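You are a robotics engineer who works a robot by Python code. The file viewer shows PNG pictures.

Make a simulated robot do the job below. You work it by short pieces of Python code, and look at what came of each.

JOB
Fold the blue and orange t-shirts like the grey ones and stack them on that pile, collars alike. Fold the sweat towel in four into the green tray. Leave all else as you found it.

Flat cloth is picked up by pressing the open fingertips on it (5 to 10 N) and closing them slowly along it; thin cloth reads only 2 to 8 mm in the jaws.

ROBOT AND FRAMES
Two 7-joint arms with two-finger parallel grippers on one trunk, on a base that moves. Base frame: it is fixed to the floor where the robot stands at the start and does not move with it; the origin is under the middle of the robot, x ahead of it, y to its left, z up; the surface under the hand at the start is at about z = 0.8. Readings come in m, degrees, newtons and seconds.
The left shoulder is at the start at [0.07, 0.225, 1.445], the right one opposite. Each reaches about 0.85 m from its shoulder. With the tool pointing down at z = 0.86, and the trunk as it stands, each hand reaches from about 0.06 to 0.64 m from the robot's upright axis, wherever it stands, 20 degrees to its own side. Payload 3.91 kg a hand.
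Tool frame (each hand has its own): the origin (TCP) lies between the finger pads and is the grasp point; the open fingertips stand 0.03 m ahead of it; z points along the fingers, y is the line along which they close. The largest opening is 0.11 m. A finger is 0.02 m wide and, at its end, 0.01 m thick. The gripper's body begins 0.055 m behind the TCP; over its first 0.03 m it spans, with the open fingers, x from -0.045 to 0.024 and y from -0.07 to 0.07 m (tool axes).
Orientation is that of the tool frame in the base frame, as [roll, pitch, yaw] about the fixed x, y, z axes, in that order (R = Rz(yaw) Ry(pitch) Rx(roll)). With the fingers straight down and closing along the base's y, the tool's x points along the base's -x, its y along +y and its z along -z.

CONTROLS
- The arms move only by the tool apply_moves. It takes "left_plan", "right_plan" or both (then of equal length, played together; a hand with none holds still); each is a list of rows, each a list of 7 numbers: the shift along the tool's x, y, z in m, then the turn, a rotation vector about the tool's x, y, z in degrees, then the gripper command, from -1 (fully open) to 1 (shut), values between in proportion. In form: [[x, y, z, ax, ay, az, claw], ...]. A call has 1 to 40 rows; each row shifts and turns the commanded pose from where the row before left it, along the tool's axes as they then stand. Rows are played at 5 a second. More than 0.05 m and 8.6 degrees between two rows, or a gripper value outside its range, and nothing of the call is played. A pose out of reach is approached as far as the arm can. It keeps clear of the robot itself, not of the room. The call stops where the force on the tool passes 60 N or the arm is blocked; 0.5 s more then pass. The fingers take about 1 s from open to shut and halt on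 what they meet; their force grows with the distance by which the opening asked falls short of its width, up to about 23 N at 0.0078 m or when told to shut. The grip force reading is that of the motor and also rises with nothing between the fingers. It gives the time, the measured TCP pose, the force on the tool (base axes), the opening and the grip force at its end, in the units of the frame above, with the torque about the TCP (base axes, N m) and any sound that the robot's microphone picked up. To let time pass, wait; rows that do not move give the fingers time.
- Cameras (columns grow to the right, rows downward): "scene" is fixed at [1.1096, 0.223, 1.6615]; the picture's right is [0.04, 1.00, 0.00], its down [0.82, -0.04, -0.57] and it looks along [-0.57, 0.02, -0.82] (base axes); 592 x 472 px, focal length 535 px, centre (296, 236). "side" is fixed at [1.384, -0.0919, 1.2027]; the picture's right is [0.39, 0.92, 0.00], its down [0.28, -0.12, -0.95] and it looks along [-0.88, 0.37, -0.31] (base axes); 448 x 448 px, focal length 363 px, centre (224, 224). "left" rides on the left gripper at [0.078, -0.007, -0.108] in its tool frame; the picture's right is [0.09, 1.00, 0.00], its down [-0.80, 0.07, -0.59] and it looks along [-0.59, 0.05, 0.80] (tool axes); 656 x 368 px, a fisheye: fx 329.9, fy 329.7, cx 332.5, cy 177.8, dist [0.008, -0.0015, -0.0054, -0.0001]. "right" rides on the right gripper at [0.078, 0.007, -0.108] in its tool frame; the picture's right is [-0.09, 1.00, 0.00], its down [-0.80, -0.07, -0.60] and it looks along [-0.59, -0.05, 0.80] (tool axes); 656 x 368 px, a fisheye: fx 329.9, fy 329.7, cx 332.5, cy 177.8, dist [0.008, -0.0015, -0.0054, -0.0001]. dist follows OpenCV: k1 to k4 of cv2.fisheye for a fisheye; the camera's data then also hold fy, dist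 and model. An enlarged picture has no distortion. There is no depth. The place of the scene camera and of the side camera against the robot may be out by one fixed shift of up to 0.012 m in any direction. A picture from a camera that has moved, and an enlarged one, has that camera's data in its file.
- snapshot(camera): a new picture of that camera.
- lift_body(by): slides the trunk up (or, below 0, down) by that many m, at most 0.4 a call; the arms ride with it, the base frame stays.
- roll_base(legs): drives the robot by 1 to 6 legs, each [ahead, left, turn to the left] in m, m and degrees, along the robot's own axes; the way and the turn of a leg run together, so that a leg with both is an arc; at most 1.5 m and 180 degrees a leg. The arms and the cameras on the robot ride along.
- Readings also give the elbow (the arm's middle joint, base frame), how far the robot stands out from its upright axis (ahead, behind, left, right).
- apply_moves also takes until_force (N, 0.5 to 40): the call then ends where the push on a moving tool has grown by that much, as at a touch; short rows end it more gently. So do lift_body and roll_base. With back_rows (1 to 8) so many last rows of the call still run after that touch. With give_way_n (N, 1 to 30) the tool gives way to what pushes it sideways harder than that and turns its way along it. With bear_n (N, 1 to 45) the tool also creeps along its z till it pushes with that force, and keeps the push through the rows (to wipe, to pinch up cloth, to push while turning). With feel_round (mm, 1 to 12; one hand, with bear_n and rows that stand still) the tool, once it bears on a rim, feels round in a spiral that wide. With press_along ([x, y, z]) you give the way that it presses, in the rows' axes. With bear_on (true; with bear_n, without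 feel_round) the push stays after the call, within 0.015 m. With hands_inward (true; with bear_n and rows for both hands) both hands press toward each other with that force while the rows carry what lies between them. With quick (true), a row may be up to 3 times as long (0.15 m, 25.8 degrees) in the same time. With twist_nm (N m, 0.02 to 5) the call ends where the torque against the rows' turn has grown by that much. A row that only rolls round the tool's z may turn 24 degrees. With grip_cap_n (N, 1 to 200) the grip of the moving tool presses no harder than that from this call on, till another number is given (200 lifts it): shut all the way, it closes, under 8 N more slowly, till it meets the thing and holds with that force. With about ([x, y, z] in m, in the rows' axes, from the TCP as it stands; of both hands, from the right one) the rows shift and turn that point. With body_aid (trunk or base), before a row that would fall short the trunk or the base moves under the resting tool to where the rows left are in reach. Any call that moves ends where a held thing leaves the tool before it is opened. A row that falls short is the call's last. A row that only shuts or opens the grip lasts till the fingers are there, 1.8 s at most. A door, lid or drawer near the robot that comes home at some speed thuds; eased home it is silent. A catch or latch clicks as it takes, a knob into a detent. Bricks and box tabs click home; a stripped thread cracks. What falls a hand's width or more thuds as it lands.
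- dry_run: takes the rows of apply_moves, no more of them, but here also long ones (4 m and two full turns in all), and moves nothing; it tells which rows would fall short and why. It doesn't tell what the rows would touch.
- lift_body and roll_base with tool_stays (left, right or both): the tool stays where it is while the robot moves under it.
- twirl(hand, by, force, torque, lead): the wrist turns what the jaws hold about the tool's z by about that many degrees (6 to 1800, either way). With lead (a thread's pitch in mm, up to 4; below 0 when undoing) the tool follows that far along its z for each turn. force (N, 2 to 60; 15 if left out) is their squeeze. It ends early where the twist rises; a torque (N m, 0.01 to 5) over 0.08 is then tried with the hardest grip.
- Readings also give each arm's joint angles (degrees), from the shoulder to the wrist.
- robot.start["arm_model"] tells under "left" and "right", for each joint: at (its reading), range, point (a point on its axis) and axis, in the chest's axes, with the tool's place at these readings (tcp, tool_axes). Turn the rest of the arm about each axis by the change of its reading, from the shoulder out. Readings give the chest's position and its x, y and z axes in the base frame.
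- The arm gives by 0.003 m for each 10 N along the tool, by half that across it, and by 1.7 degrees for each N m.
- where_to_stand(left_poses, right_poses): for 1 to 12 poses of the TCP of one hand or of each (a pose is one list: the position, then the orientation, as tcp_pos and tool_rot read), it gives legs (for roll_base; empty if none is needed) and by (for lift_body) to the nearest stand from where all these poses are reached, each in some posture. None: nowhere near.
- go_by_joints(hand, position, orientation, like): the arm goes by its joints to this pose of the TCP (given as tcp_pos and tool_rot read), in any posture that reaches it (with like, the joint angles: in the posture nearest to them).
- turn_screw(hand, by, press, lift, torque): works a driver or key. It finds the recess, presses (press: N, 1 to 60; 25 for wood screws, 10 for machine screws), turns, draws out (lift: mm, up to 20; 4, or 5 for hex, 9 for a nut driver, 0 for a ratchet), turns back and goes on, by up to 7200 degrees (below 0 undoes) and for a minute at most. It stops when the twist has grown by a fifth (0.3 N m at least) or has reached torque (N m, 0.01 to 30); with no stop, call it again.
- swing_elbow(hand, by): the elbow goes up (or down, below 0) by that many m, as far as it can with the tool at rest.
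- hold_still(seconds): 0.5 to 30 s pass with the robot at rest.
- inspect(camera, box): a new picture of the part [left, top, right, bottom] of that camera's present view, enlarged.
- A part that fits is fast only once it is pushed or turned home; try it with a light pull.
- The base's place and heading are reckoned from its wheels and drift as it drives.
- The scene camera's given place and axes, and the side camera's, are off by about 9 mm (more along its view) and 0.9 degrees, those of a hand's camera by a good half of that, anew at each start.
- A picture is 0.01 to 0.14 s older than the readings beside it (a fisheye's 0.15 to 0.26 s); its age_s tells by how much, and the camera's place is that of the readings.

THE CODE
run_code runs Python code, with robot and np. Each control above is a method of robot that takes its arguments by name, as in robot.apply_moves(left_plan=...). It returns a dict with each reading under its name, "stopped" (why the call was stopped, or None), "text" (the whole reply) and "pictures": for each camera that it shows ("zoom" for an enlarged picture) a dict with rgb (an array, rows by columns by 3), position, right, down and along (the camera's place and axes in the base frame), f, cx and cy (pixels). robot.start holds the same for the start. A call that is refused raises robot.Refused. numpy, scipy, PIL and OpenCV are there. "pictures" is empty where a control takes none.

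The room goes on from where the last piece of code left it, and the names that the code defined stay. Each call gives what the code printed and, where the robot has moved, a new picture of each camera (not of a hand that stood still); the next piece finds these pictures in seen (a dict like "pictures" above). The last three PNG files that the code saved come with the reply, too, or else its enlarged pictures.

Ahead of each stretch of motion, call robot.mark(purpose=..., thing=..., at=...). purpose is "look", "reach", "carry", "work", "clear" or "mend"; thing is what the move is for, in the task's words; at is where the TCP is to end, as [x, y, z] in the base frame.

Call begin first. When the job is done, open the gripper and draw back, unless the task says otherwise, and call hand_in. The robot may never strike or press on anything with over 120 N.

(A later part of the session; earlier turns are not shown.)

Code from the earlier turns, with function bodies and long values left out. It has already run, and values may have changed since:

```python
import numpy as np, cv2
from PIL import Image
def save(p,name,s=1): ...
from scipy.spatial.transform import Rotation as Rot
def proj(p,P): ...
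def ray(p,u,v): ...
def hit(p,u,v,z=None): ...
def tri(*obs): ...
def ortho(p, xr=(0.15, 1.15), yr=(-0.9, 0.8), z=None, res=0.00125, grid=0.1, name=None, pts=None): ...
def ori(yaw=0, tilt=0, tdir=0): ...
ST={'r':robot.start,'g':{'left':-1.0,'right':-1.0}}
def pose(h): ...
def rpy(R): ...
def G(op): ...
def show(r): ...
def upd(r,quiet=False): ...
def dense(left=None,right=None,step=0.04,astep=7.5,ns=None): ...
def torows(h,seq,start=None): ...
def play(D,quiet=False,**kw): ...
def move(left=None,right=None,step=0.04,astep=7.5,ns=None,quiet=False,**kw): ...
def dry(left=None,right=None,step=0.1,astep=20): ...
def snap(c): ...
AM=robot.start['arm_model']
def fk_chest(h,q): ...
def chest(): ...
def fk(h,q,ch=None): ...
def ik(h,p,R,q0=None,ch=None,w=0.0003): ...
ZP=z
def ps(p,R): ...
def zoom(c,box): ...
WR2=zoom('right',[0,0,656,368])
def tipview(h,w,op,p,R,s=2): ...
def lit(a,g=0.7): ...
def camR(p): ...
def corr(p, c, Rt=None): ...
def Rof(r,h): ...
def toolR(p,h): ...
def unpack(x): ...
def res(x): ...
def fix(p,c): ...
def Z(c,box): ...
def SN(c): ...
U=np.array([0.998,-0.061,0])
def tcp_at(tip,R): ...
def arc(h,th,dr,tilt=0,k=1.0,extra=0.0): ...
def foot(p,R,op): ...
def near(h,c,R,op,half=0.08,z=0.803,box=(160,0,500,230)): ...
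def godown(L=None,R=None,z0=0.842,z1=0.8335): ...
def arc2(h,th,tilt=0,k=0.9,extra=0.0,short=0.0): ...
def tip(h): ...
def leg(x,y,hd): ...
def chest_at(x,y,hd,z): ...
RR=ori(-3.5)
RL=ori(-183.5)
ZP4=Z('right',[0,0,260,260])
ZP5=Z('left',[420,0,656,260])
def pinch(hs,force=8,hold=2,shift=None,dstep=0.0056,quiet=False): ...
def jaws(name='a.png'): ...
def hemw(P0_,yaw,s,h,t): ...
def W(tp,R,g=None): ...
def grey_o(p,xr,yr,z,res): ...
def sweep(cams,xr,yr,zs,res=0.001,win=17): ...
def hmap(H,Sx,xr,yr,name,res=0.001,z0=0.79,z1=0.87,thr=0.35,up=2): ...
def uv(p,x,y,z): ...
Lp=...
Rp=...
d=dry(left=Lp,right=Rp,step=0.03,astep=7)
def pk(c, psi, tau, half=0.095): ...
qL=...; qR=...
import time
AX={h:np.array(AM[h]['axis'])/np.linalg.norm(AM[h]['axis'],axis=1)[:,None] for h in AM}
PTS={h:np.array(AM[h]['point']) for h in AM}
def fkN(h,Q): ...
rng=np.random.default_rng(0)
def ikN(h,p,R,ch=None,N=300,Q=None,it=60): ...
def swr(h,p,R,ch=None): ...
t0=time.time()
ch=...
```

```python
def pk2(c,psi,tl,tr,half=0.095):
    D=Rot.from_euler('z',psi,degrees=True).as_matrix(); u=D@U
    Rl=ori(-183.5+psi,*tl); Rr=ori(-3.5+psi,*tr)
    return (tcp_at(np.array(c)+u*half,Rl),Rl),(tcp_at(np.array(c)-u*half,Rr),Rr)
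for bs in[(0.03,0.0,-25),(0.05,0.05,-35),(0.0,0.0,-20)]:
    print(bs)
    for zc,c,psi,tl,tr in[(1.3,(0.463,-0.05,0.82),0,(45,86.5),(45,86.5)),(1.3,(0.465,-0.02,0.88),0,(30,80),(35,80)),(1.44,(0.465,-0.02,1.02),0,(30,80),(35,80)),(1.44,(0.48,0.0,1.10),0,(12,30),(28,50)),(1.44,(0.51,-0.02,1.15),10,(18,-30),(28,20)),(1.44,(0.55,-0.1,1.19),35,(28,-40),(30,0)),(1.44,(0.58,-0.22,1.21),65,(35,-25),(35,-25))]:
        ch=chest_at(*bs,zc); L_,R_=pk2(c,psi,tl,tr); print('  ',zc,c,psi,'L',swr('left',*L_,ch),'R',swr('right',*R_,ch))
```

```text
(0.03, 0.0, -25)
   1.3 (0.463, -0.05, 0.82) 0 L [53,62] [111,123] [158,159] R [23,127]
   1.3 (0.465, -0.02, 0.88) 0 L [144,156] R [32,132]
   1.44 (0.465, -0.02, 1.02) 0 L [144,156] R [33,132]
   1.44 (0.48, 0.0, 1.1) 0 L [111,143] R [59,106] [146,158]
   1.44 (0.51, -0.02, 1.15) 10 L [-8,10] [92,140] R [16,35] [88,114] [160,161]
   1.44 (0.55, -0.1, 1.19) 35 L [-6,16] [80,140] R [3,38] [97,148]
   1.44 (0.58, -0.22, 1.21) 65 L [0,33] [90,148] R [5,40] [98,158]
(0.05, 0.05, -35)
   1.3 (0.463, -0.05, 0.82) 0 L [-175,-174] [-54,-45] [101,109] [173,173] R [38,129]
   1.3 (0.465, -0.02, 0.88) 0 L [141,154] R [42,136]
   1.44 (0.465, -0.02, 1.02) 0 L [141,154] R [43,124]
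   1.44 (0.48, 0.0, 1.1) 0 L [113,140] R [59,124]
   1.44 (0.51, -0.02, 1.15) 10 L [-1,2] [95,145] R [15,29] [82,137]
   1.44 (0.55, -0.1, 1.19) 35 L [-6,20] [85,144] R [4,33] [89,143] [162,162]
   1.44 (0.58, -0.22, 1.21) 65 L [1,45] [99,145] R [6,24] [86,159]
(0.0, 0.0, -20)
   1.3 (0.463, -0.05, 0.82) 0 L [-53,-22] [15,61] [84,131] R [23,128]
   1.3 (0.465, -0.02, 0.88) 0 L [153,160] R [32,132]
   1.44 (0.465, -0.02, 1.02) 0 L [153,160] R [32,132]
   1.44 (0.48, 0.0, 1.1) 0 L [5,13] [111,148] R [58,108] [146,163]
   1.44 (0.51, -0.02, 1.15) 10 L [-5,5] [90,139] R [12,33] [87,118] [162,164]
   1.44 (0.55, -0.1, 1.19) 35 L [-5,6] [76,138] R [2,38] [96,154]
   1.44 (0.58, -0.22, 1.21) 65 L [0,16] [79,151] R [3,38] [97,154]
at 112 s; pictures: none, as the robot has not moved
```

```python
for bs in[(0.06,-0.10,-20),(0.05,-0.12,-30),(0.09,-0.05,-30)]:
    print(bs)
    for zc,c,psi,tl,tr in[(1.36,(0.463,-0.05,0.82),0,(40,86.5),(45,86.5)),(1.36,(0.465,-0.06,0.88),0,(25,86),(35,86)),(1.36,(0.47,-0.08,0.95),0,(10,86),(25,86)),(1.44,(0.49,-0.1,1.10),0,(5,0),(20,50)),(1.44,(0.52,-0.14,1.15),10,(15,-40),(22,10)),(1.44,(0.56,-0.2,1.19),35,(28,-40),(28,-10)),(1.44,(0.58,-0.30,1.21),65,(35,-25),(35,-25))]:
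        ch=chest_at(*bs,zc); L_,R_=pk2(c,psi,tl,tr); print('  ',zc,c,psi,'L',swr('left',*L_,ch),'R',swr('right',*R_,ch))
```

```text
(0.06, -0.1, -20)
   1.36 (0.463, -0.05, 0.82) 0 L [27,36] [161,162] R [-11,117]
   1.36 (0.465, -0.06, 0.88) 0 L [13,32] [126,151] R [-6,123]
   1.36 (0.47, -0.08, 0.95) 0 L [111,147] R [52,108] [145,151]
   1.44 (0.49, -0.1, 1.1) 0 L [104,143] R [6,24] [132,160]
   1.44 (0.52, -0.14, 1.15) 10 L [94,140] R [19,26] [153,159]
   1.44 (0.56, -0.2, 1.19) 35 L [-3,17] [81,137] R [10,32] [110,153]
   1.44 (0.58, -0.3, 1.21) 65 L [0,37] [92,153] R [0,49] [107,157]
(0.05, -0.12, -30)
   1.36 (0.463, -0.05, 0.82) 0 L [23,44] [145,156] R [11,117]
   1.36 (0.465, -0.06, 0.88) 0 L [14,35] [123,147] R [14,123]
   1.36 (0.47, -0.08, 0.95) 0 L [110,138] R [51,115]
   1.44 (0.49, -0.1, 1.1) 0 L [103,145] R [76,99] [141,143]
   1.44 (0.52, -0.14, 1.15) 10 L [93,146] R [15,31] [99,119]
   1.44 (0.56, -0.2, 1.19) 35 L [-10,12] [81,146] R [12,37] [107,160]
   1.44 (0.58, -0.3, 1.21) 65 L [-6,43] [94,137] R [10,45] [104,150] [171,171]
(0.09, -0.05, -30)
   1.36 (0.463, -0.05, 0.82) 0 L [24,32] [151,155] R [-10,117]
   1.36 (0.465, -0.06, 0.88) 0 L [125,149] R [15,129]
   1.36 (0.47, -0.08, 0.95) 0 L [111,143] R [-2,0] [56,122]
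   1.44 (0.49, -0.1, 1.1) 0 L [105,140] R [10,13] [78,101] [149,161]
   1.44 (0.52, -0.14, 1.15) 10 L [97,136] R [22,30] [99,120]
   1.44 (0.56, -0.2, 1.19) 35 L [-7,23] [87,138] R [10,34] [104,156]
   1.44 (0.58, -0.3, 1.21) 65 L [0,48] [104,152] R [1,43] [97,157]
at 112 s; pictures: none, as the robot has not moved
```

```python
for bs in[(0.03,-0.10,-25),(0.02,-0.05,-30)]:
    print(bs)
    for zc,c,psi,tl,tr in[(1.40,(0.463,-0.05,0.82),0,(42,86.5),(45,86.5)),(1.40,(0.465,-0.04,0.86),0,(22,86),(22,86)),(1.40,(0.47,-0.03,0.90),0,(3,0),(3,0)),(1.44,(0.48,-0.03,0.98),5,(12,-40),(12,-20)),(1.44,(0.50,-0.06,1.06),15,(22,-50),(22,-30)),(1.44,(0.53,-0.13,1.13),35,(30,-45),(30,-30)),(1.44,(0.56,-0.30,1.21),63,(38,-28),(38,-28))]:
        ch=chest_at(*bs,zc); L_,R_=pk2(c,psi,tl,tr); print('  ',zc,c,psi,'L',swr('left',*L_,ch),'R',swr('right',*R_,ch))
```

```text
(0.03, -0.1, -25)
   1.4 (0.463, -0.05, 0.82) 0 L [-165,-144] [-87,-87] [-64,-64] [23,93] [157,157] R [9,116]
   1.4 (0.465, -0.04, 0.86) 0 L [20,24] [108,150] R [35,121]
   1.4 (0.47, -0.03, 0.9) 0 L [-4,6] [71,138] R -
   1.44 (0.48, -0.03, 0.98) 5 L [-140,-139] [-9,0] [60,130] R -
   1.44 (0.5, -0.06, 1.06) 15 L [-146,-138] [-10,7] [62,154] R -
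   1.44 (0.53, -0.13, 1.13) 35 L [-10,-9] [62,149] R [19,47] [124,142]
   1.44 (0.56, -0.3, 1.21) 63 L [-2,32] [85,144] R [6,52] [107,141] [165,165]
(0.02, -0.05, -30)
   1.4 (0.463, -0.05, 0.82) 0 L [-179,-172] [-149,-148] [7,116] [135,144] R [19,119]
   1.4 (0.465, -0.04, 0.86) 0 L [19,23] [111,152] R [36,127]
   1.4 (0.47, -0.03, 0.9) 0 L [-2,5] [71,139] R -
   1.44 (0.48, -0.03, 0.98) 5 L [-140,-140] [-12,0] [60,131] R -
   1.44 (0.5, -0.06, 1.06) 15 L [-145,-139] [-7,6] [61,153] R [41,43]
   1.44 (0.53, -0.13, 1.13) 35 L [-9,-4] [62,149] R [16,51] [117,150]
   1.44 (0.56, -0.3, 1.21) 63 L [-1,32] [87,145] R [7,35] [94,160]
at 112 s; pictures: none, as the robot has not moved
```

```python
for bs in[(0.06,0.03,-25),(0.05,0.06,-32)]:
    print(bs)
    for zc,c,psi,tl,tr in[(1.32,(0.463,-0.05,0.82),0,(42,86.5),(45,86.5)),(1.32,(0.465,-0.05,0.85),0,(22,86),(22,86)),(1.32,(0.47,-0.05,0.88),0,(3,0),(3,0)),(1.32,(0.475,-0.05,0.92),0,(12,-40),(12,-30)),(1.44,(0.475,-0.05,1.04),0,(12,-40),(12,-30)),(1.44,(0.50,-0.08,1.10),15,(22,-45),(24,-25)),(1.44,(0.54,-0.14,1.16),35,(30,-45),(32,-30)),(1.44,(0.57,-0.22,1.21),62,(38,-28),(38,-28))]:
        ch=chest_at(*bs,zc); L_,R_=pk2(c,psi,tl,tr); print('  ',zc,c,psi,'L',swr('left',*L_,ch),'R',swr('right',*R_,ch))
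```

```text
(0.06, 0.03, -25)
   1.32 (0.463, -0.05, 0.82) 0 L [18,60] [98,124] R [25,125]
   1.32 (0.465, -0.05, 0.85) 0 L [8,22] [131,154] R [48,137]
   1.32 (0.47, -0.05, 0.88) 0 L [-5,22] [90,145] R [-6,25] [90,109]
   1.32 (0.475, -0.05, 0.92) 0 L [-5,22] [81,141] R [14,34] [139,143]
   1.44 (0.475, -0.05, 1.04) 0 L [-5,22] [81,141] R [13,34] [138,143]
   1.44 (0.5, -0.08, 1.1) 15 L [-6,6] [75,137] R [14,50]
   1.44 (0.54, -0.14, 1.16) 35 L [-5,17] [72,138] R [17,54] [119,143] [167,167]
   1.44 (0.57, -0.22, 1.21) 62 L [1,36] [91,153] R [0,48] [102,154]
(0.05, 0.06, -32)
   1.32 (0.463, -0.05, 0.82) 0 L [15,63] [113,144] [169,172] R [36,128]
   1.32 (0.465, -0.05, 0.85) 0 L [8,23] [131,154] R [53,139]
   1.32 (0.47, -0.05, 0.88) 0 L [-6,22] [91,143] R [-3,24] [89,129]
   1.32 (0.475, -0.05, 0.92) 0 L [-7,23] [82,139] R [6,35] [101,110]
   1.44 (0.475, -0.05, 1.04) 0 L [-6,23] [82,139] R [6,35] [101,110]
   1.44 (0.5, -0.08, 1.1) 15 L [-4,9] [76,135] R [1,50] [109,146]
   1.44 (0.54, -0.14, 1.16) 35 L [-4,18] [73,135] R [5,54] [111,150]
   1.44 (0.57, -0.22, 1.21) 62 L [0,38] [93,149] R [5,32] [90,157]
at 112 s; pictures: none, as the robot has not moved
```

```python
robot.mark(purpose='reach',thing='folded blue t-shirt, at its fold',at=[0.555,-0.07,0.835])
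r=upd(robot.roll_base(legs=[leg(0.07,-0.01,-26)]))
def scoop_pose(xy,yaw,tilt,tdir,op,zlow=0.8015):
    # xy: where the lower finger's pad tip is; returns TCP so that the lower fingertip just clears the table
    R=ori(yaw,tilt,tdir); yv=R[:,1] if R[2,1]>0 else -R[:,1]
    s_,c_=np.sin(np.radians(tilt)),np.cos(np.radians(tilt))
    low=np.array([xy[0],xy[1],zlow+0.0075*s_]); return (low+yv*op/2-R[:,2]*0.03,R,G(op))
Lp=[scoop_pose((0.553,-0.10),-183.5,20,86.5,0.05,0.86),scoop_pose((0.553,-0.10),-183.5,42,86.5,0.05,0.83),scoop_pose((0.555,-0.085),-183.5,42,86.5,0.05),scoop_pose((0.557,-0.04),-183.5,42,86.5,0.05)]
Rp=[scoop_pose((0.368,-0.095),-3.5,20,86.5,0.05,0.86),scoop_pose((0.368,-0.095),-3.5,42,86.5,0.05,0.83),scoop_pose((0.37,-0.08),-3.5,42,86.5,0.05),scoop_pose((0.372,-0.035),-3.5,42,86.5,0.05)]
print(Lp[-1][0],Rp[-1][0])
d=dry(left=Lp,right=Rp,step=0.04,astep=7)
```

```text
t 114.3 stopped: None
  left [0.5635, -0.0498, 0.9187] [180.0, 0.0, -3.8] F [0.8, 0.8, 0.5] op 0.0071 gf 0.1 q [66.9, 33.1, -104.6, 79.6, -59.5, -14.3, -22.8] el [0.512, 0.195, 1.328]
  right [0.3916, -0.0396, 0.92] [-179.7, 0.0, 175.9] F [0.7, 0.6, -0.3] op 0.0073 gf 0.0 q [3.8, -3.9, -53.4, 83.5, -15.3, -88.9, 47.0] el [0.081, -0.22, 1.139]
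  base [0.0709, -0.0048, -25.7] chest [0.0767, -0.0076, 1.4354]
[ 0.5569 -0.0415  0.8455] [ 0.3719 -0.0365  0.8455]
left hand would fall short: row 8 (row 8: the arm would meet the robot's body; short by 0.013 m and 0.0 degrees; another posture of the arm reaches the last pose; with body_aid the robot looks for a place from which the rows are in reach)
at 114 s; pictures: scene, right, left, side
```

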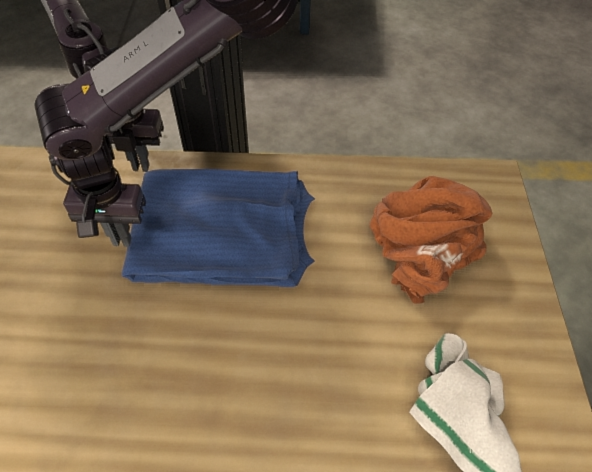

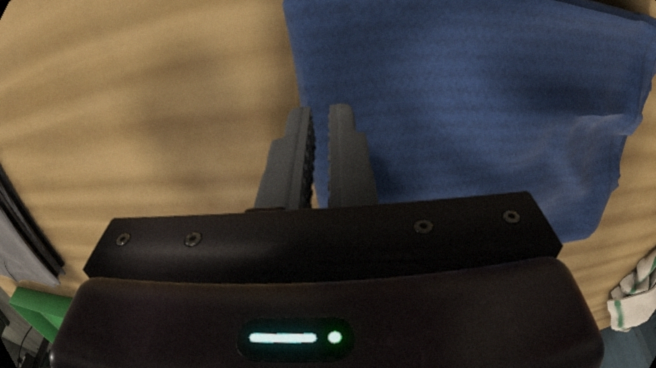

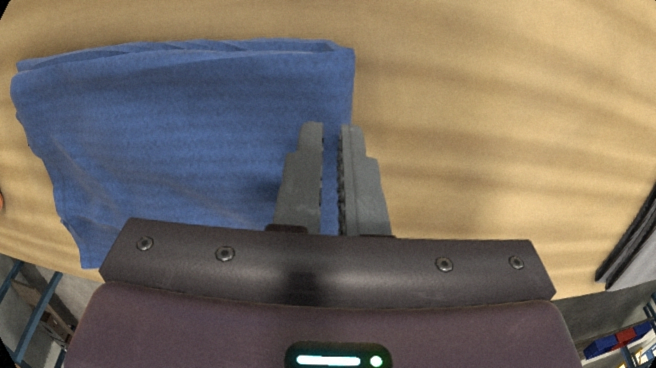

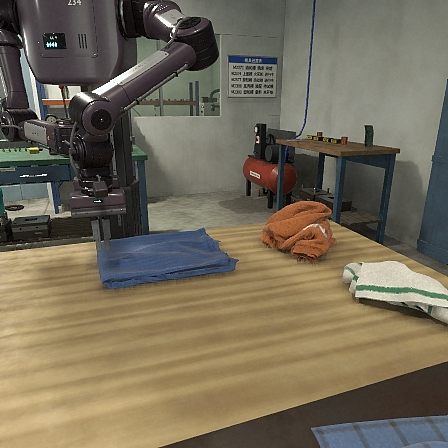

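```python
def short(r): return r['text'][:420]
def dq(left=None,right=None,step=0.06,astep=10):
    D=dense(left,right,step,astep); n=len(next(iter(D.values())))
    r=robot.dry_run(**{h+'_plan':torows(h,D[h]) for h in D}); return '(%d rows) '%n+short(r)
for tl,yl in[(36,0),(42,-15),(38,-10)]:
    Lp=[scoop_pose((0.553,-0.09),-183.5+yl,20,86.5+yl,0.05,0.85),scoop_pose((0.555,-0.085),-183.5+yl,tl,86.5+yl,0.05,0.815),scoop_pose((0.557,-0.04),-183.5+yl,tl,86.5+yl,0.05)]
    Rp=[scoop_pose((0.368,-0.085),-3.5,20,86.5,0.05,0.85),scoop_pose((0.37,-0.08),-3.5,42,86.5,0.05,0.815),scoop_pose((0.372,-0.035),-3.5,42,86.5,0.05)]
    L2=[];R2=[]
    for c,psi,a_,b_ in[((0.465,-0.04,0.85),0,(22,86),(22,86)),((0.47,-0.05,0.90),0,(3,0),(3,0)),((0.475,-0.06,1.0),3,(12,-40),(12,-30)),((0.50,-0.09,1.10),15,(22,-45),(24,-25)),((0.54,-0.15,1.16),35,(30,-45),(32,-30)),((0.57,-0.24,1.21),62,(38,-28),(38,-28))]:
        L_,R_=pk2(c,psi,a_,b_); L2.append(L_); R2.append(R_)
    print(tl,yl,dq(Lp+L2,Rp+R2))
```

```text
36 0 (23 rows) right hand would fall short: row 18, 19, 20, 21, 22, 23 (row 18: the arm would meet the robot's body; short by 0.013 m and 3.0 degrees; another posture of the arm reaches the last pose; with body_aid the robot looks for a place from which the rows are in reach)
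42 -15 (23 rows) right hand would fall short: row 18, 19, 20, 21, 22, 23 (row 18: the arm would meet the robot's body; short by 0.013 m and 3.0 degrees; another posture of the arm reaches the last pose; with body_aid the robot looks for a place from which the rows are in reach)
38 -10 (23 rows) right hand would fall short: row 18, 19, 20, 21, 22, 23 (row 18: the arm would meet the robot's body; short by 0.013 m and 3.0 degrees; another posture of the arm reaches the last pose; with body_aid the robot looks for a place from which the rows are in reach)
at 114 s; pictures: scene, side
```

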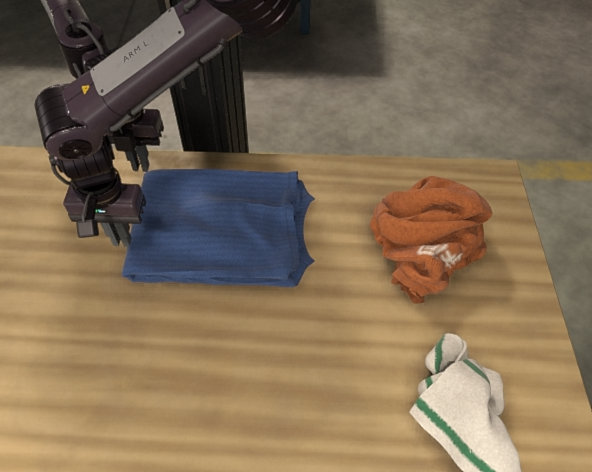

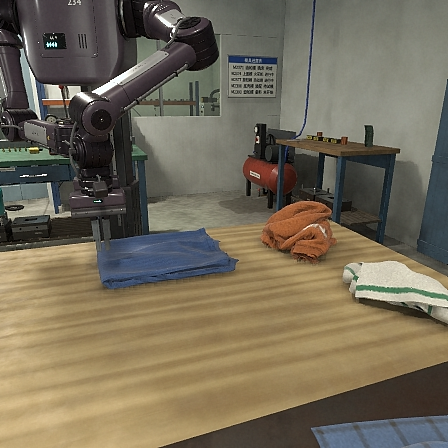

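```python
yl=-8
Lp=[scoop_pose((0.553,-0.09),-183.5+yl,20,86.5+yl,0.05,0.85),scoop_pose((0.555,-0.088),-183.5+yl,40,86.5+yl,0.05,0.812)]
Rp=[scoop_pose((0.368,-0.085),-3.5,20,86.5,0.05,0.85),scoop_pose((0.37,-0.083),-3.5,42,86.5,0.05,0.812)]
s_=dq(Lp,Rp,0.03,7); print(s_)
if 'every row' in s_:
    r=move(left=Lp,right=Rp,step=0.03,astep=7)
    a=Z('right',[170,0,490,240]);b=Z('left',[170,0,490,240])
    Image.fromarray(lit(np.hstack([a['rgb'],b['rgb']]))).save('a.png')
    c=Z('side',[50,200,160,310]); Image.fromarray(lit(cv2.resize(c['rgb'],None,fx=1.5,fy=1.5))).save('b.png')
```

```text
(8 rows) every row is in reach
t 120.3 stopped: None
  left [0.5562, -0.0882, 0.8561] [-139.9, 0.0, -11.5] F [-0.2, 0.9, 1.0] op 0.05 gf 0.1 q [39.6, -7.0, -49.3, 22.7, -35.7, -88.1, -93.5] el [0.389, 0.033, 1.216]
  right [0.3698, -0.0847, 0.856] [137.9, 0.1, 176.5] F [1.6, 0.4, 0.3] op 0.0504 gf 0.2 q [6.7, 4.9, -29.3, 65.0, -67.6, -35.1, 64.3] el [0.077, -0.276, 1.14]
  base [0.0709, -0.0047, -25.7] chest [0.0761, -0.0083, 1.4352]
   left joints allow a turn about the tool's z of: [80.0, -150.0] | right joints allow a turn about the tool's z of: [90.0, -310.0]
at 120 s; pictures: scene, right, left, side, a.png, b.png
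```

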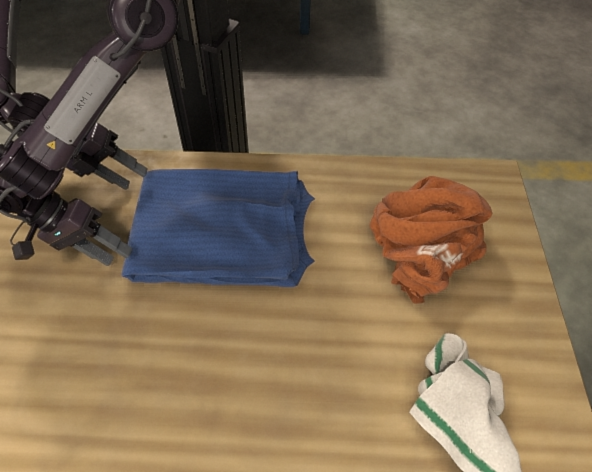

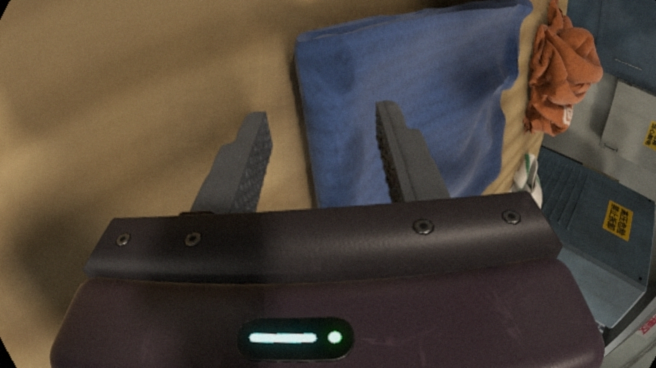

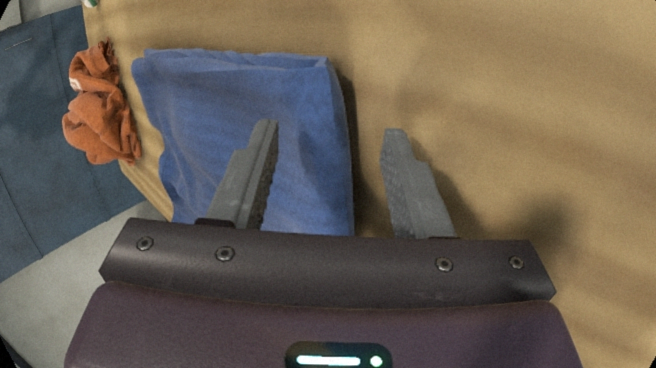

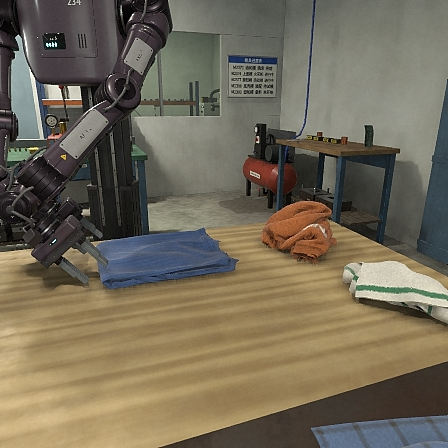

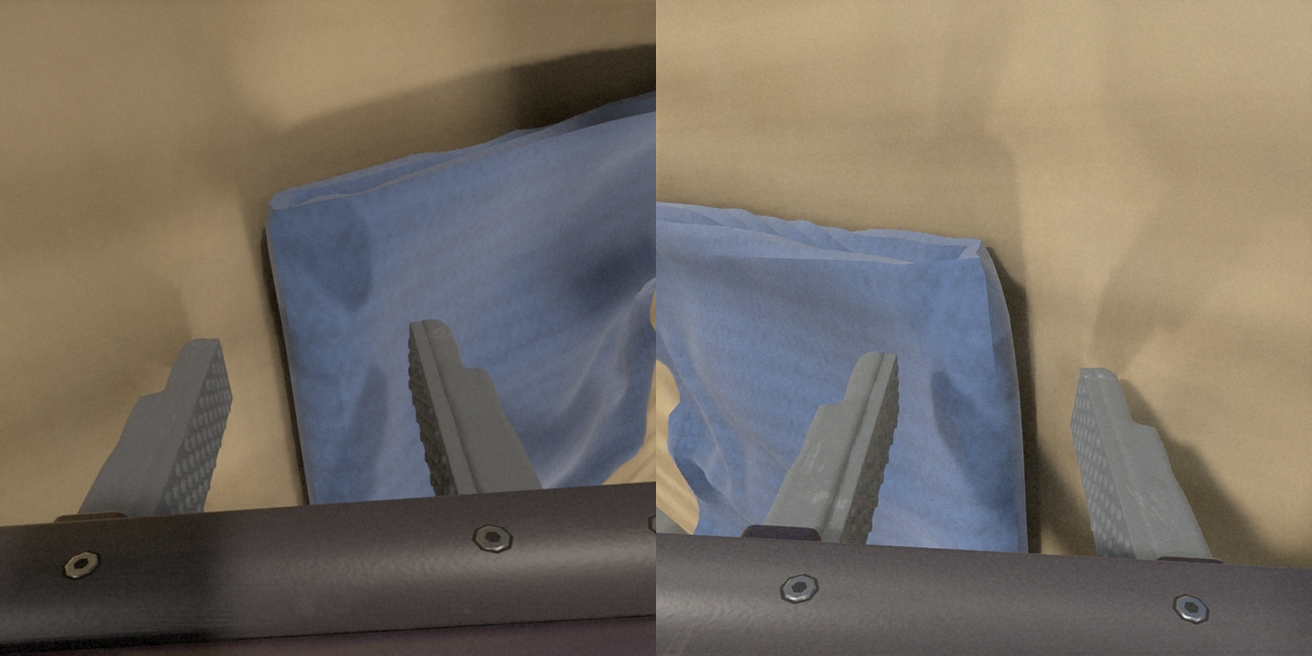

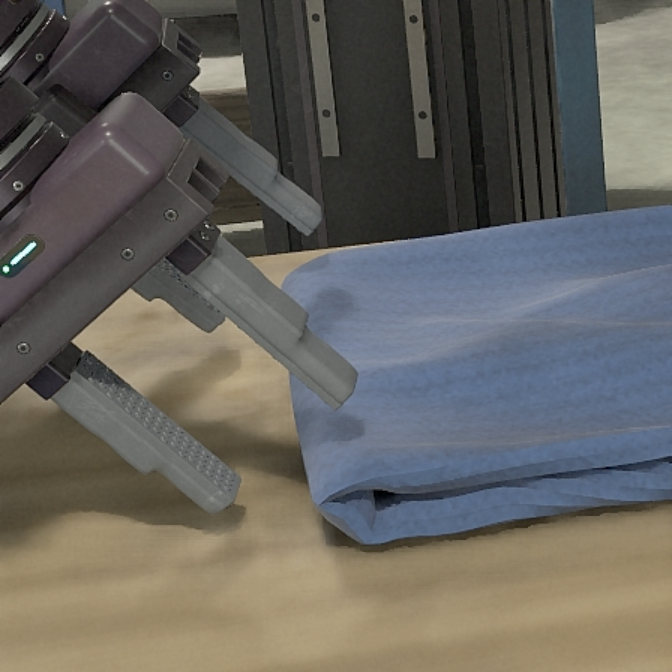

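```python
Lp=[scoop_pose((0.556,-0.078),-183.5+yl,40,86.5+yl,0.05,0.8015),scoop_pose((0.559,-0.042),-183.5+yl,40,86.5+yl,0.05,0.8015)]
Rp=[scoop_pose((0.371,-0.073),-3.5,42,86.5,0.05,0.8015),scoop_pose((0.373,-0.037),-3.5,42,86.5,0.05,0.8015)]
r=move(left=Lp,right=Rp,step=0.008,until_force=12)
c=Z('side',[50,200,160,310]); Image.fromarray(lit(cv2.resize(c['rgb'],None,fx=1.5,fy=1.5))).save('b.png')
```

```text
t 122.1 stopped: stopped in row 5 (right hand): the force on the tool changed by as much as was asked; the commanded pose now lies on the row's line, as far along as the tool got
  left [0.5565, -0.0692, 0.8456] [-139.8, 0.1, -11.5] F [-0.2, 2.9, 2.7] op 0.0496 gf 0.1 q [38.2, -4.7, -50.1, 24.3, -37.1, -86.9, -92.2] el [0.39, 0.046, 1.209]
  right [0.3714, -0.0664, 0.8459] [137.9, 0.0, 176.5] F [0.8, 2.7, 2.0] op 0.05 gf 0.0 q [7.1, 3.0, -31.1, 62.0, -64.2, -34.9, 62.2] el [0.083, -0.267, 1.14]
  base [0.0709, -0.0046, -25.6] chest [0.0755, -0.008, 1.4352]
   left joints allow a turn about the tool's z of: [80.0, -160.0] | right joints allow a turn about the tool's z of: [80.0, -320.0] | stopped in row 5 (right hand): the force on the tool changed by as much as was asked; the commanded pose now lies on the row's line, as far along as the tool got
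at 122 s; pictures: scene, right, left, side, b.png
```

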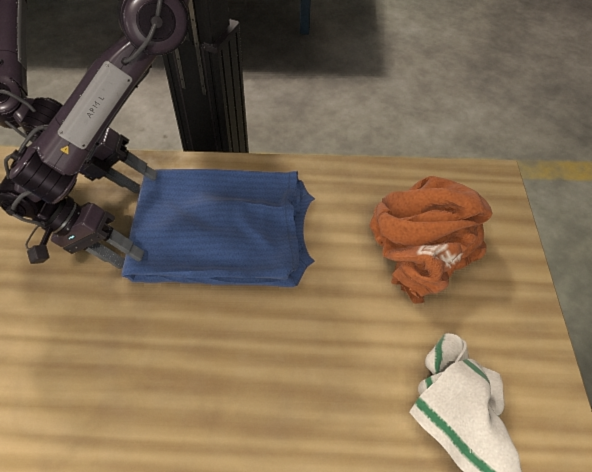

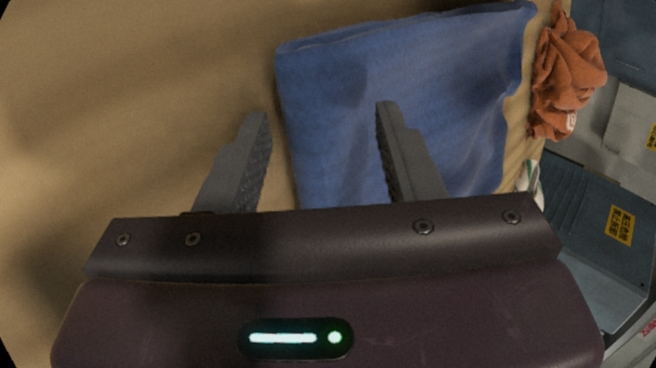

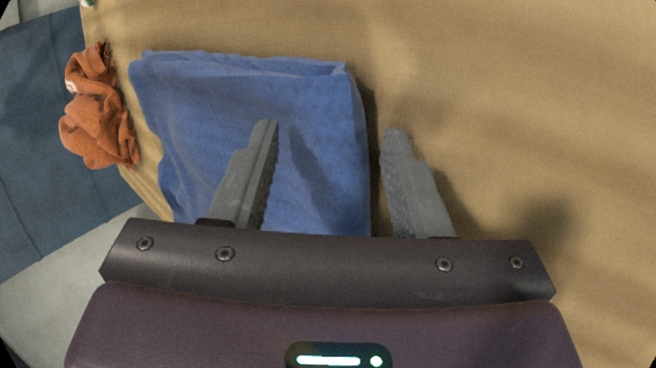

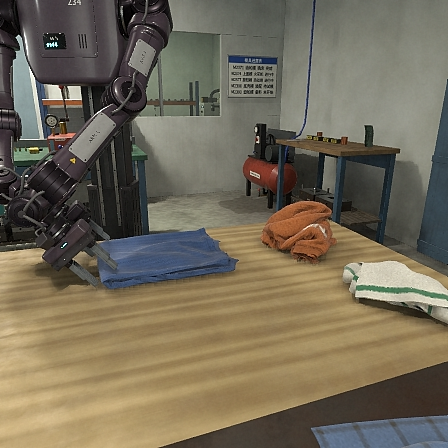

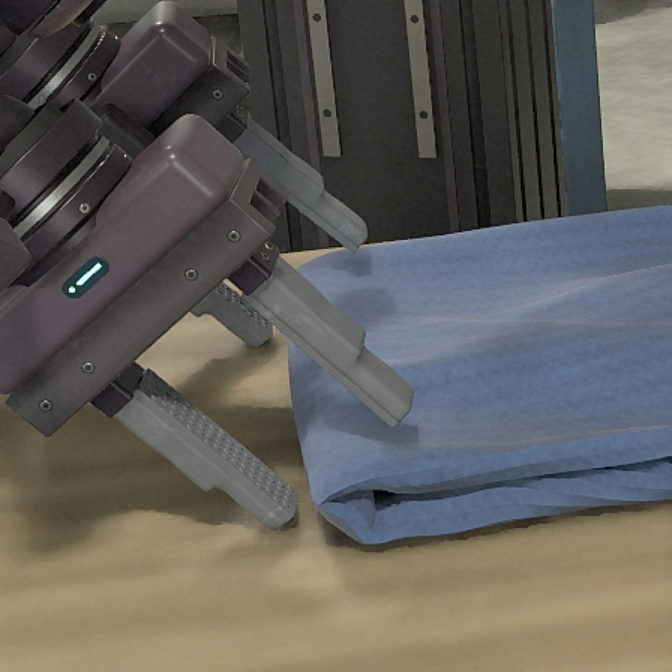

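```python
Lp=[scoop_pose((0.557,-0.064),-183.5+yl,40,86.5+yl,0.05,0.8026),scoop_pose((0.560,-0.043),-183.5+yl,40,86.5+yl,0.05,0.8026)]
Rp=[scoop_pose((0.372,-0.060),-3.5,42,86.5,0.05,0.8028),scoop_pose((0.373,-0.039),-3.5,42,86.5,0.05,0.8028)]
r=move(left=Lp,right=Rp,step=0.007,quiet=True); show(r)
c1=Z('side',[50,200,160,310])
def shut(hs,**kw):
    r=robot.apply_moves(**{h+'_plan':[[0,0,0,0,0,0,1.0]]*2 for h in hs},**kw)
    for h in hs: ST['g'][h]=1.0
    return upd(r)
robot.mark(purpose='work',thing='grip folded blue t-shirt',at=[float(a) for a in pose('left')[0]])
r=shut(['left','right'])
c=Z('side',[50,200,160,310]); Image.fromarray(lit(np.hstack([c1['rgb'],c['rgb']]))).save('b.png'); jaws()
```

```text
t 123.7 stopped: None
  left [0.56, -0.044, 0.8459] [-140.4, 0.0, -11.5] F [-0.8, 0.5, 1.1] op 0.0502 gf 0.4 q [34.6, 1.1, -47.8, 33.3, -43.8, -89.1, -87.5] el [0.392, 0.079, 1.196]
  right [0.3728, -0.0416, 0.8461] [138.0, 0.0, 176.5] F [2.4, -1.1, -0.1] op 0.0504 gf 0.1 q [6.3, 1.0, -33.0, 61.9, -61.3, -35.9, 61.9] el [0.084, -0.256, 1.139]
  base [0.0709, -0.0047, -25.7] chest [0.076, -0.0082, 1.4352]
   left joints allow a turn about the tool's z of: [100.0, -220.0] | right joints allow a turn about the tool's z of: [60.0, -320.0]
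t 125.7 stopped: None
  left [0.5602, -0.0434, 0.8459] [-140.3, 0.0, -11.4] F [-0.7, 0.7, 1.4] op 0.0086 gf 15.4 q [34.7, 1.0, -47.8, 33.0, -43.7, -89.1, -87.6] el [0.392, 0.078, 1.196]
  right [0.373, -0.0413, 0.8463] [138.0, -0.1, 176.5] F [1.1, -0.9, -0.2] op 0.0069 gf 22.7 q [6.4, 1.0, -32.9, 61.8, -61.4, -35.9, 62.0] el [0.084, -0.256, 1.139]
  base [0.0709, -0.0047, -25.7] chest [0.076, -0.008, 1.4352]
   left joints allow a turn about the tool's z of: [100.0, -220.0] | right joints allow a turn about the tool's z of: [60.0, -320.0]
at 126 s; pictures: scene, right, left, side, b.png, a.png
```

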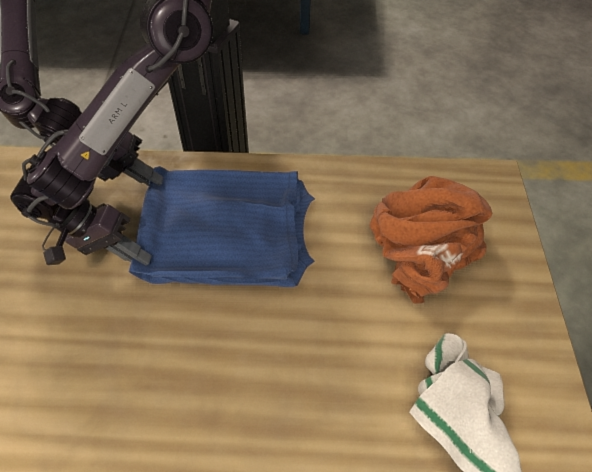

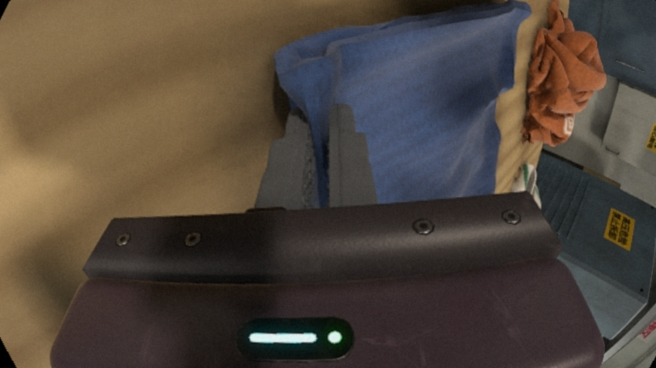

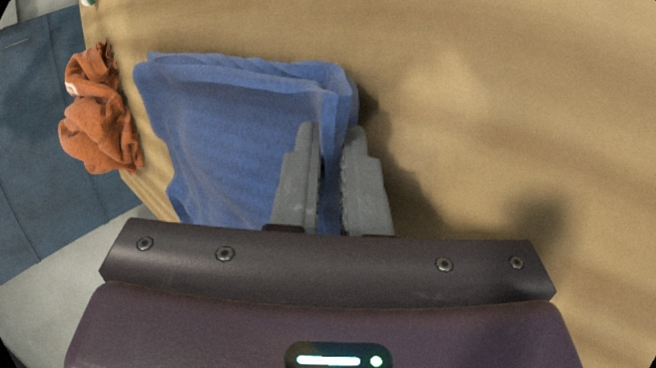

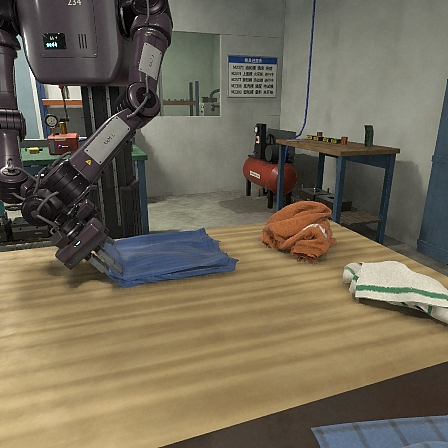

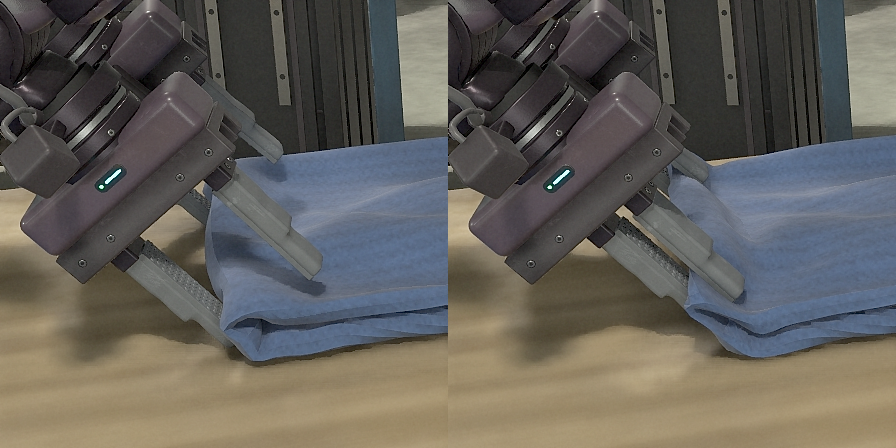

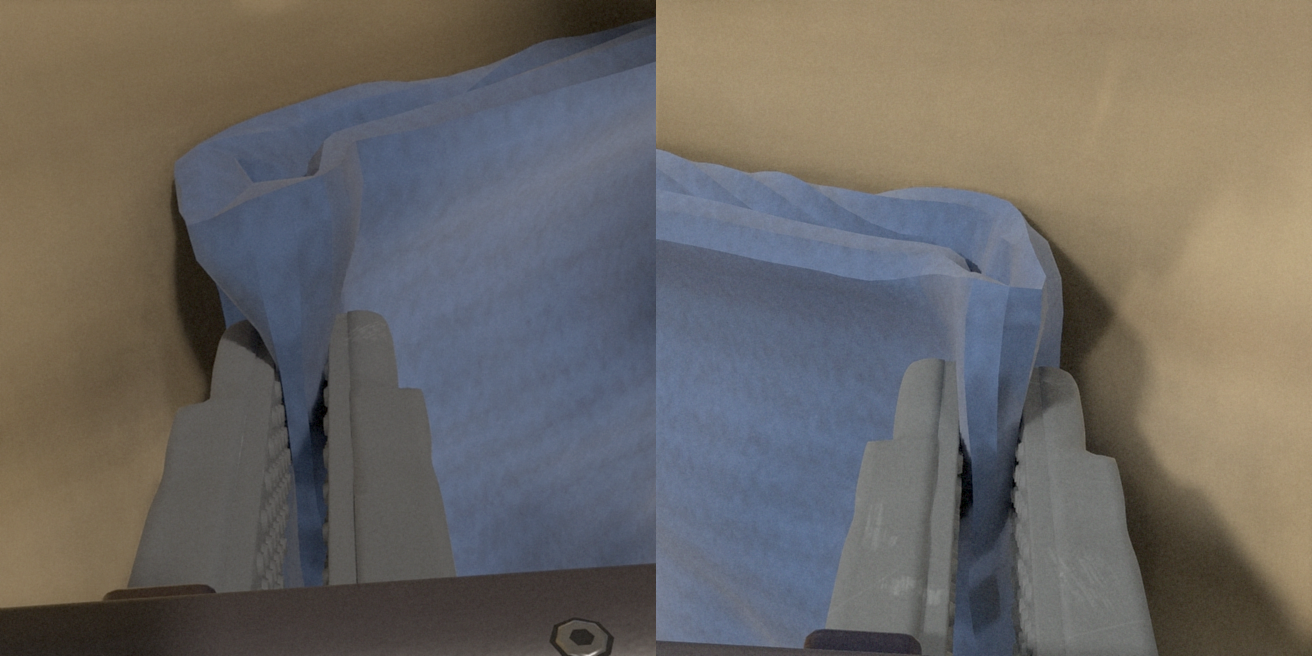

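```python
print(tip('left'),tip('right'))
def pk3(c,psi,tl,tr,half=0.095,yl=0):
    D=Rot.from_euler('z',psi,degrees=True).as_matrix(); u=D@np.array([1,-0.02,0])
    Rl=ori(-183.5+psi+yl,*tl); Rr=ori(-3.5+psi,*tr)
    return (tcp_at(np.array(c)+u*half,Rl),Rl),(tcp_at(np.array(c)-u*half,Rr),Rr)
def mk(seq):
    A=[pk3(*s_) for s_ in seq]; return [a[0] for a in A],[a[1] for a in A]
base_=[((0.47,-0.015,0.86),0,(22,80),(22,86),0.095,-6),((0.472,-0.01,0.91),0,(3,0),(3,0),0.095,-4)]
C_={'a':base_+[((0.48,-0.02,1.0),3,(14,-40),(16,-20)),((0.52,-0.05,1.10),18,(26,-45),(32,-20)),((0.57,-0.12,1.16),38,(34,-40),(38,-25)),((0.60,-0.24,1.21),62,(40,-28),(40,-28))],
'b':base_+[((0.49,-0.01,1.0),8,(18,-40),(22,-10)),((0.55,-0.02,1.09),25,(30,-40),(36,-10)),((0.60,-0.08,1.16),45,(38,-35),(42,-20)),((0.63,-0.2,1.21),62,(42,-28),(42,-28))],
'c':base_+[((0.48,-0.04,1.0),3,(14,-50),(18,-50)),((0.50,-0.10,1.10),15,(26,-55),(32,-50)),((0.54,-0.18,1.16),35,(34,-45),(38,-45)),((0.57,-0.26,1.21),62,(40,-28),(40,-28))]}
for k,v in C_.items(): print(k,dq(*mk(v),0.04,7.5))
```

```text
[ 0.564  -0.0246  0.8228] [ 0.3742 -0.0213  0.824 ]
a (21 rows) right hand would fall short: row 15, 16, 17, 18, 19, 20, 21 (row 15: the arm would meet the robot's body; short by 0.028 m and 5.0 degrees; another posture of the arm reaches the last pose; with body_aid the robot looks for a place from which the rows are in reach)
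b (20 rows) left hand would fall short: row 10, 11, 12 (row 10: the arm would meet the robot's body; short by 0.021 m and 4.0 degrees; another posture of the arm reaches the last pose; with body_aid the robot looks for a place from which the rows are in reach)
c (21 rows) left hand would fall short: row 10 (row 10: the arm would meet the robot's body; short by 0.025 m and 4.0 degrees; another posture of the arm reaches the last pose; with body_aid the robot looks for a place from which the rows are in reach)
right hand would fall short: row 12, 13, 15, 16, 17, 18, 19, 20, 21 (row 12: joint 6 at its end (1 is at the shoulder); short by 0.011 m and 2.0 degrees; another posture of the ar
at 126 s; pictures: scene, side
```

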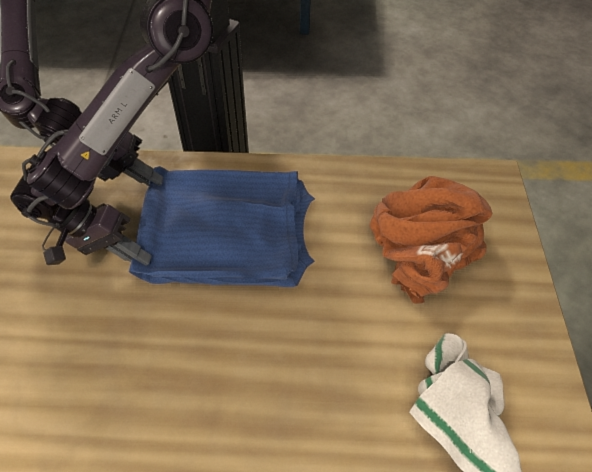

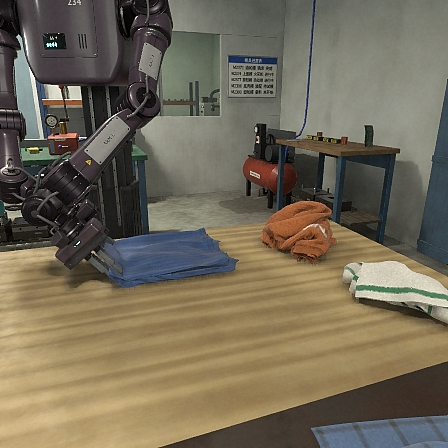

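```python
C_={'b1':base_+[((0.49,-0.01,1.0),6,(14,-40),(22,-10)),((0.55,-0.02,1.09),25,(27,-45),(36,-10)),((0.60,-0.08,1.16),45,(36,-38),(42,-20)),((0.63,-0.2,1.21),62,(42,-28),(42,-28))],
'b2':base_+[((0.49,-0.01,1.0),5,(12,-25),(20,-10)),((0.54,-0.02,1.09),22,(25,-35),(35,-10)),((0.60,-0.08,1.16),45,(36,-35),(42,-20)),((0.63,-0.2,1.21),62,(42,-28),(42,-28))],
'b3':base_+[((0.49,-0.01,1.0),5,(16,-60),(20,-10)),((0.54,-0.02,1.09),22,(28,-60),(35,-10)),((0.60,-0.08,1.16),45,(36,-45),(42,-20)),((0.63,-0.2,1.21),62,(42,-28),(42,-28))]}
okk=None
for k,v in C_.items():
    s_=dq(*mk(v),0.025,6); print(k,s_)
    if 'every row' in s_: okk=k; break
if okk:
    robot.mark(purpose='carry',thing='folded blue t-shirt to the grey pile',at=[0.29,-0.525,0.87])
    Lp,Rp=mk(C_[okk]); r=move(left=Lp,right=Rp,step=0.025,astep=6)
```

```text
b1 (30 rows) left hand would fall short: row 15 (row 15: the arm would meet the robot's body; short by 0.019 m and 4.0 degrees; another posture of the arm reaches the last pose; with body_aid the robot looks for a place from which the rows are in reach)
b2 (30 rows) every row is in reach
t 134.2 stopped: None
  left [0.6563, -0.1069, 1.2334] [137.6, -2.4, 59.4] F [-0.5, 0.2, 2.3] op 0.0082 gf 14.3 q [16.7, 7.9, -18.5, 117.8, 24.7, -90.3, -99.9] el [0.341, 0.152, 1.155]
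  right [0.566, -0.2721, 1.2331] [-137.7, 2.3, -120.6] F [0.2, 0.3, 0.1] op 0.0063 gf 22.8 q [116.5, 12.5, -117.3, 104.1, -65.0, -22.5, 95.8] el [0.259, -0.399, 1.559]
  base [0.0709, -0.0047, -25.7] chest [0.0771, -0.0081, 1.4352]
   left joints allow a turn about the tool's z of: [140.0, -100.0] | right joints allow a turn about the tool's z of: [90.0, -280.0]
at 134 s; pictures: scene, right, left, side
```

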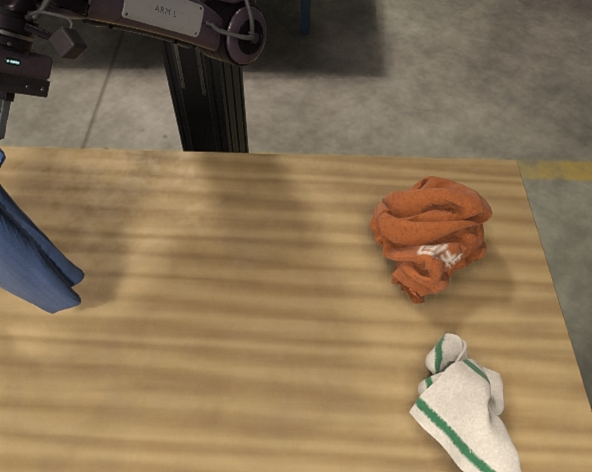

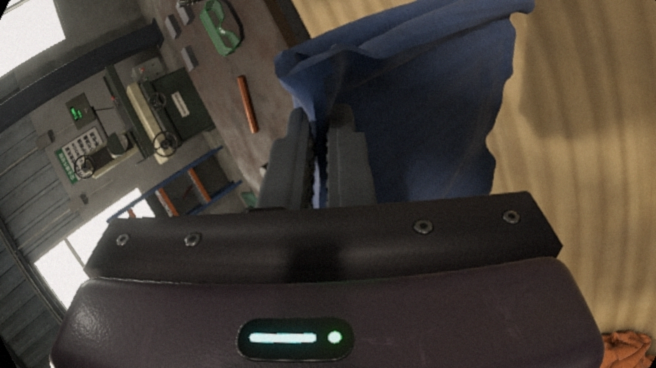

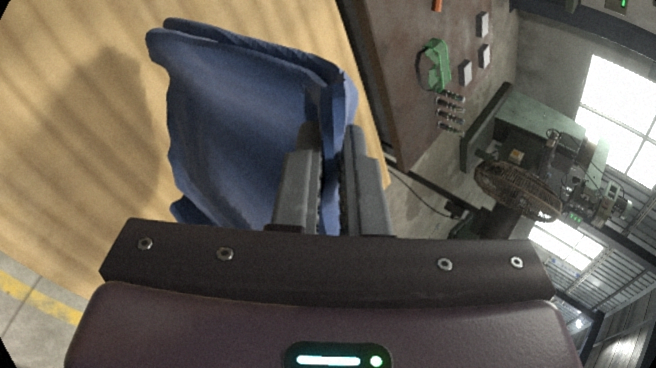

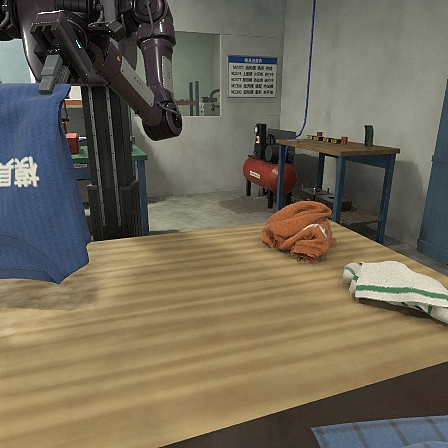

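```python
r=upd(robot.roll_base(legs=[leg(-0.12,-0.625,-2)]))
print(tip('left'),tip('right'))
a=Z('right',[150,0,656,368]);b=Z('left',[0,0,500,368])
Image.fromarray(lit(np.hstack([a['rgb'],b['rgb']]))).save('a.png')
Image.fromarray(lit(np.hstack([ortho(p,(0.2,0.9),(-0.9,-0.35),z=0.835,res=0.001,grid=0.05) for p in(a,b)]))).save('b.png')
```

```text
t 140.7 stopped: None
  left [0.4539, -0.4831, 1.2329] [137.8, -2.4, 83.5] F [-1.0, -0.5, 0.4] op 0.008 gf 14.1 q [16.9, 7.8, -18.5, 117.6, 24.6, -90.4, -99.9] el [0.06, -0.377, 1.156]
  right [0.4392, -0.6698, 1.2329] [-137.9, 2.1, -96.5] F [-0.5, -1.0, 0.5] op 0.0063 gf 23.6 q [116.4, 12.2, -117.3, 103.7, -65.2, -22.2, 95.8] el [0.21, -0.912, 1.559]
  base [-0.1244, -0.6331, -1.8] chest [-0.1156, -0.6296, 1.4351]
[ 0.474  -0.4845  1.2107] [ 0.4593 -0.6713  1.2107]
at 141 s; pictures: scene, right, left, side, a.png, b.png
```

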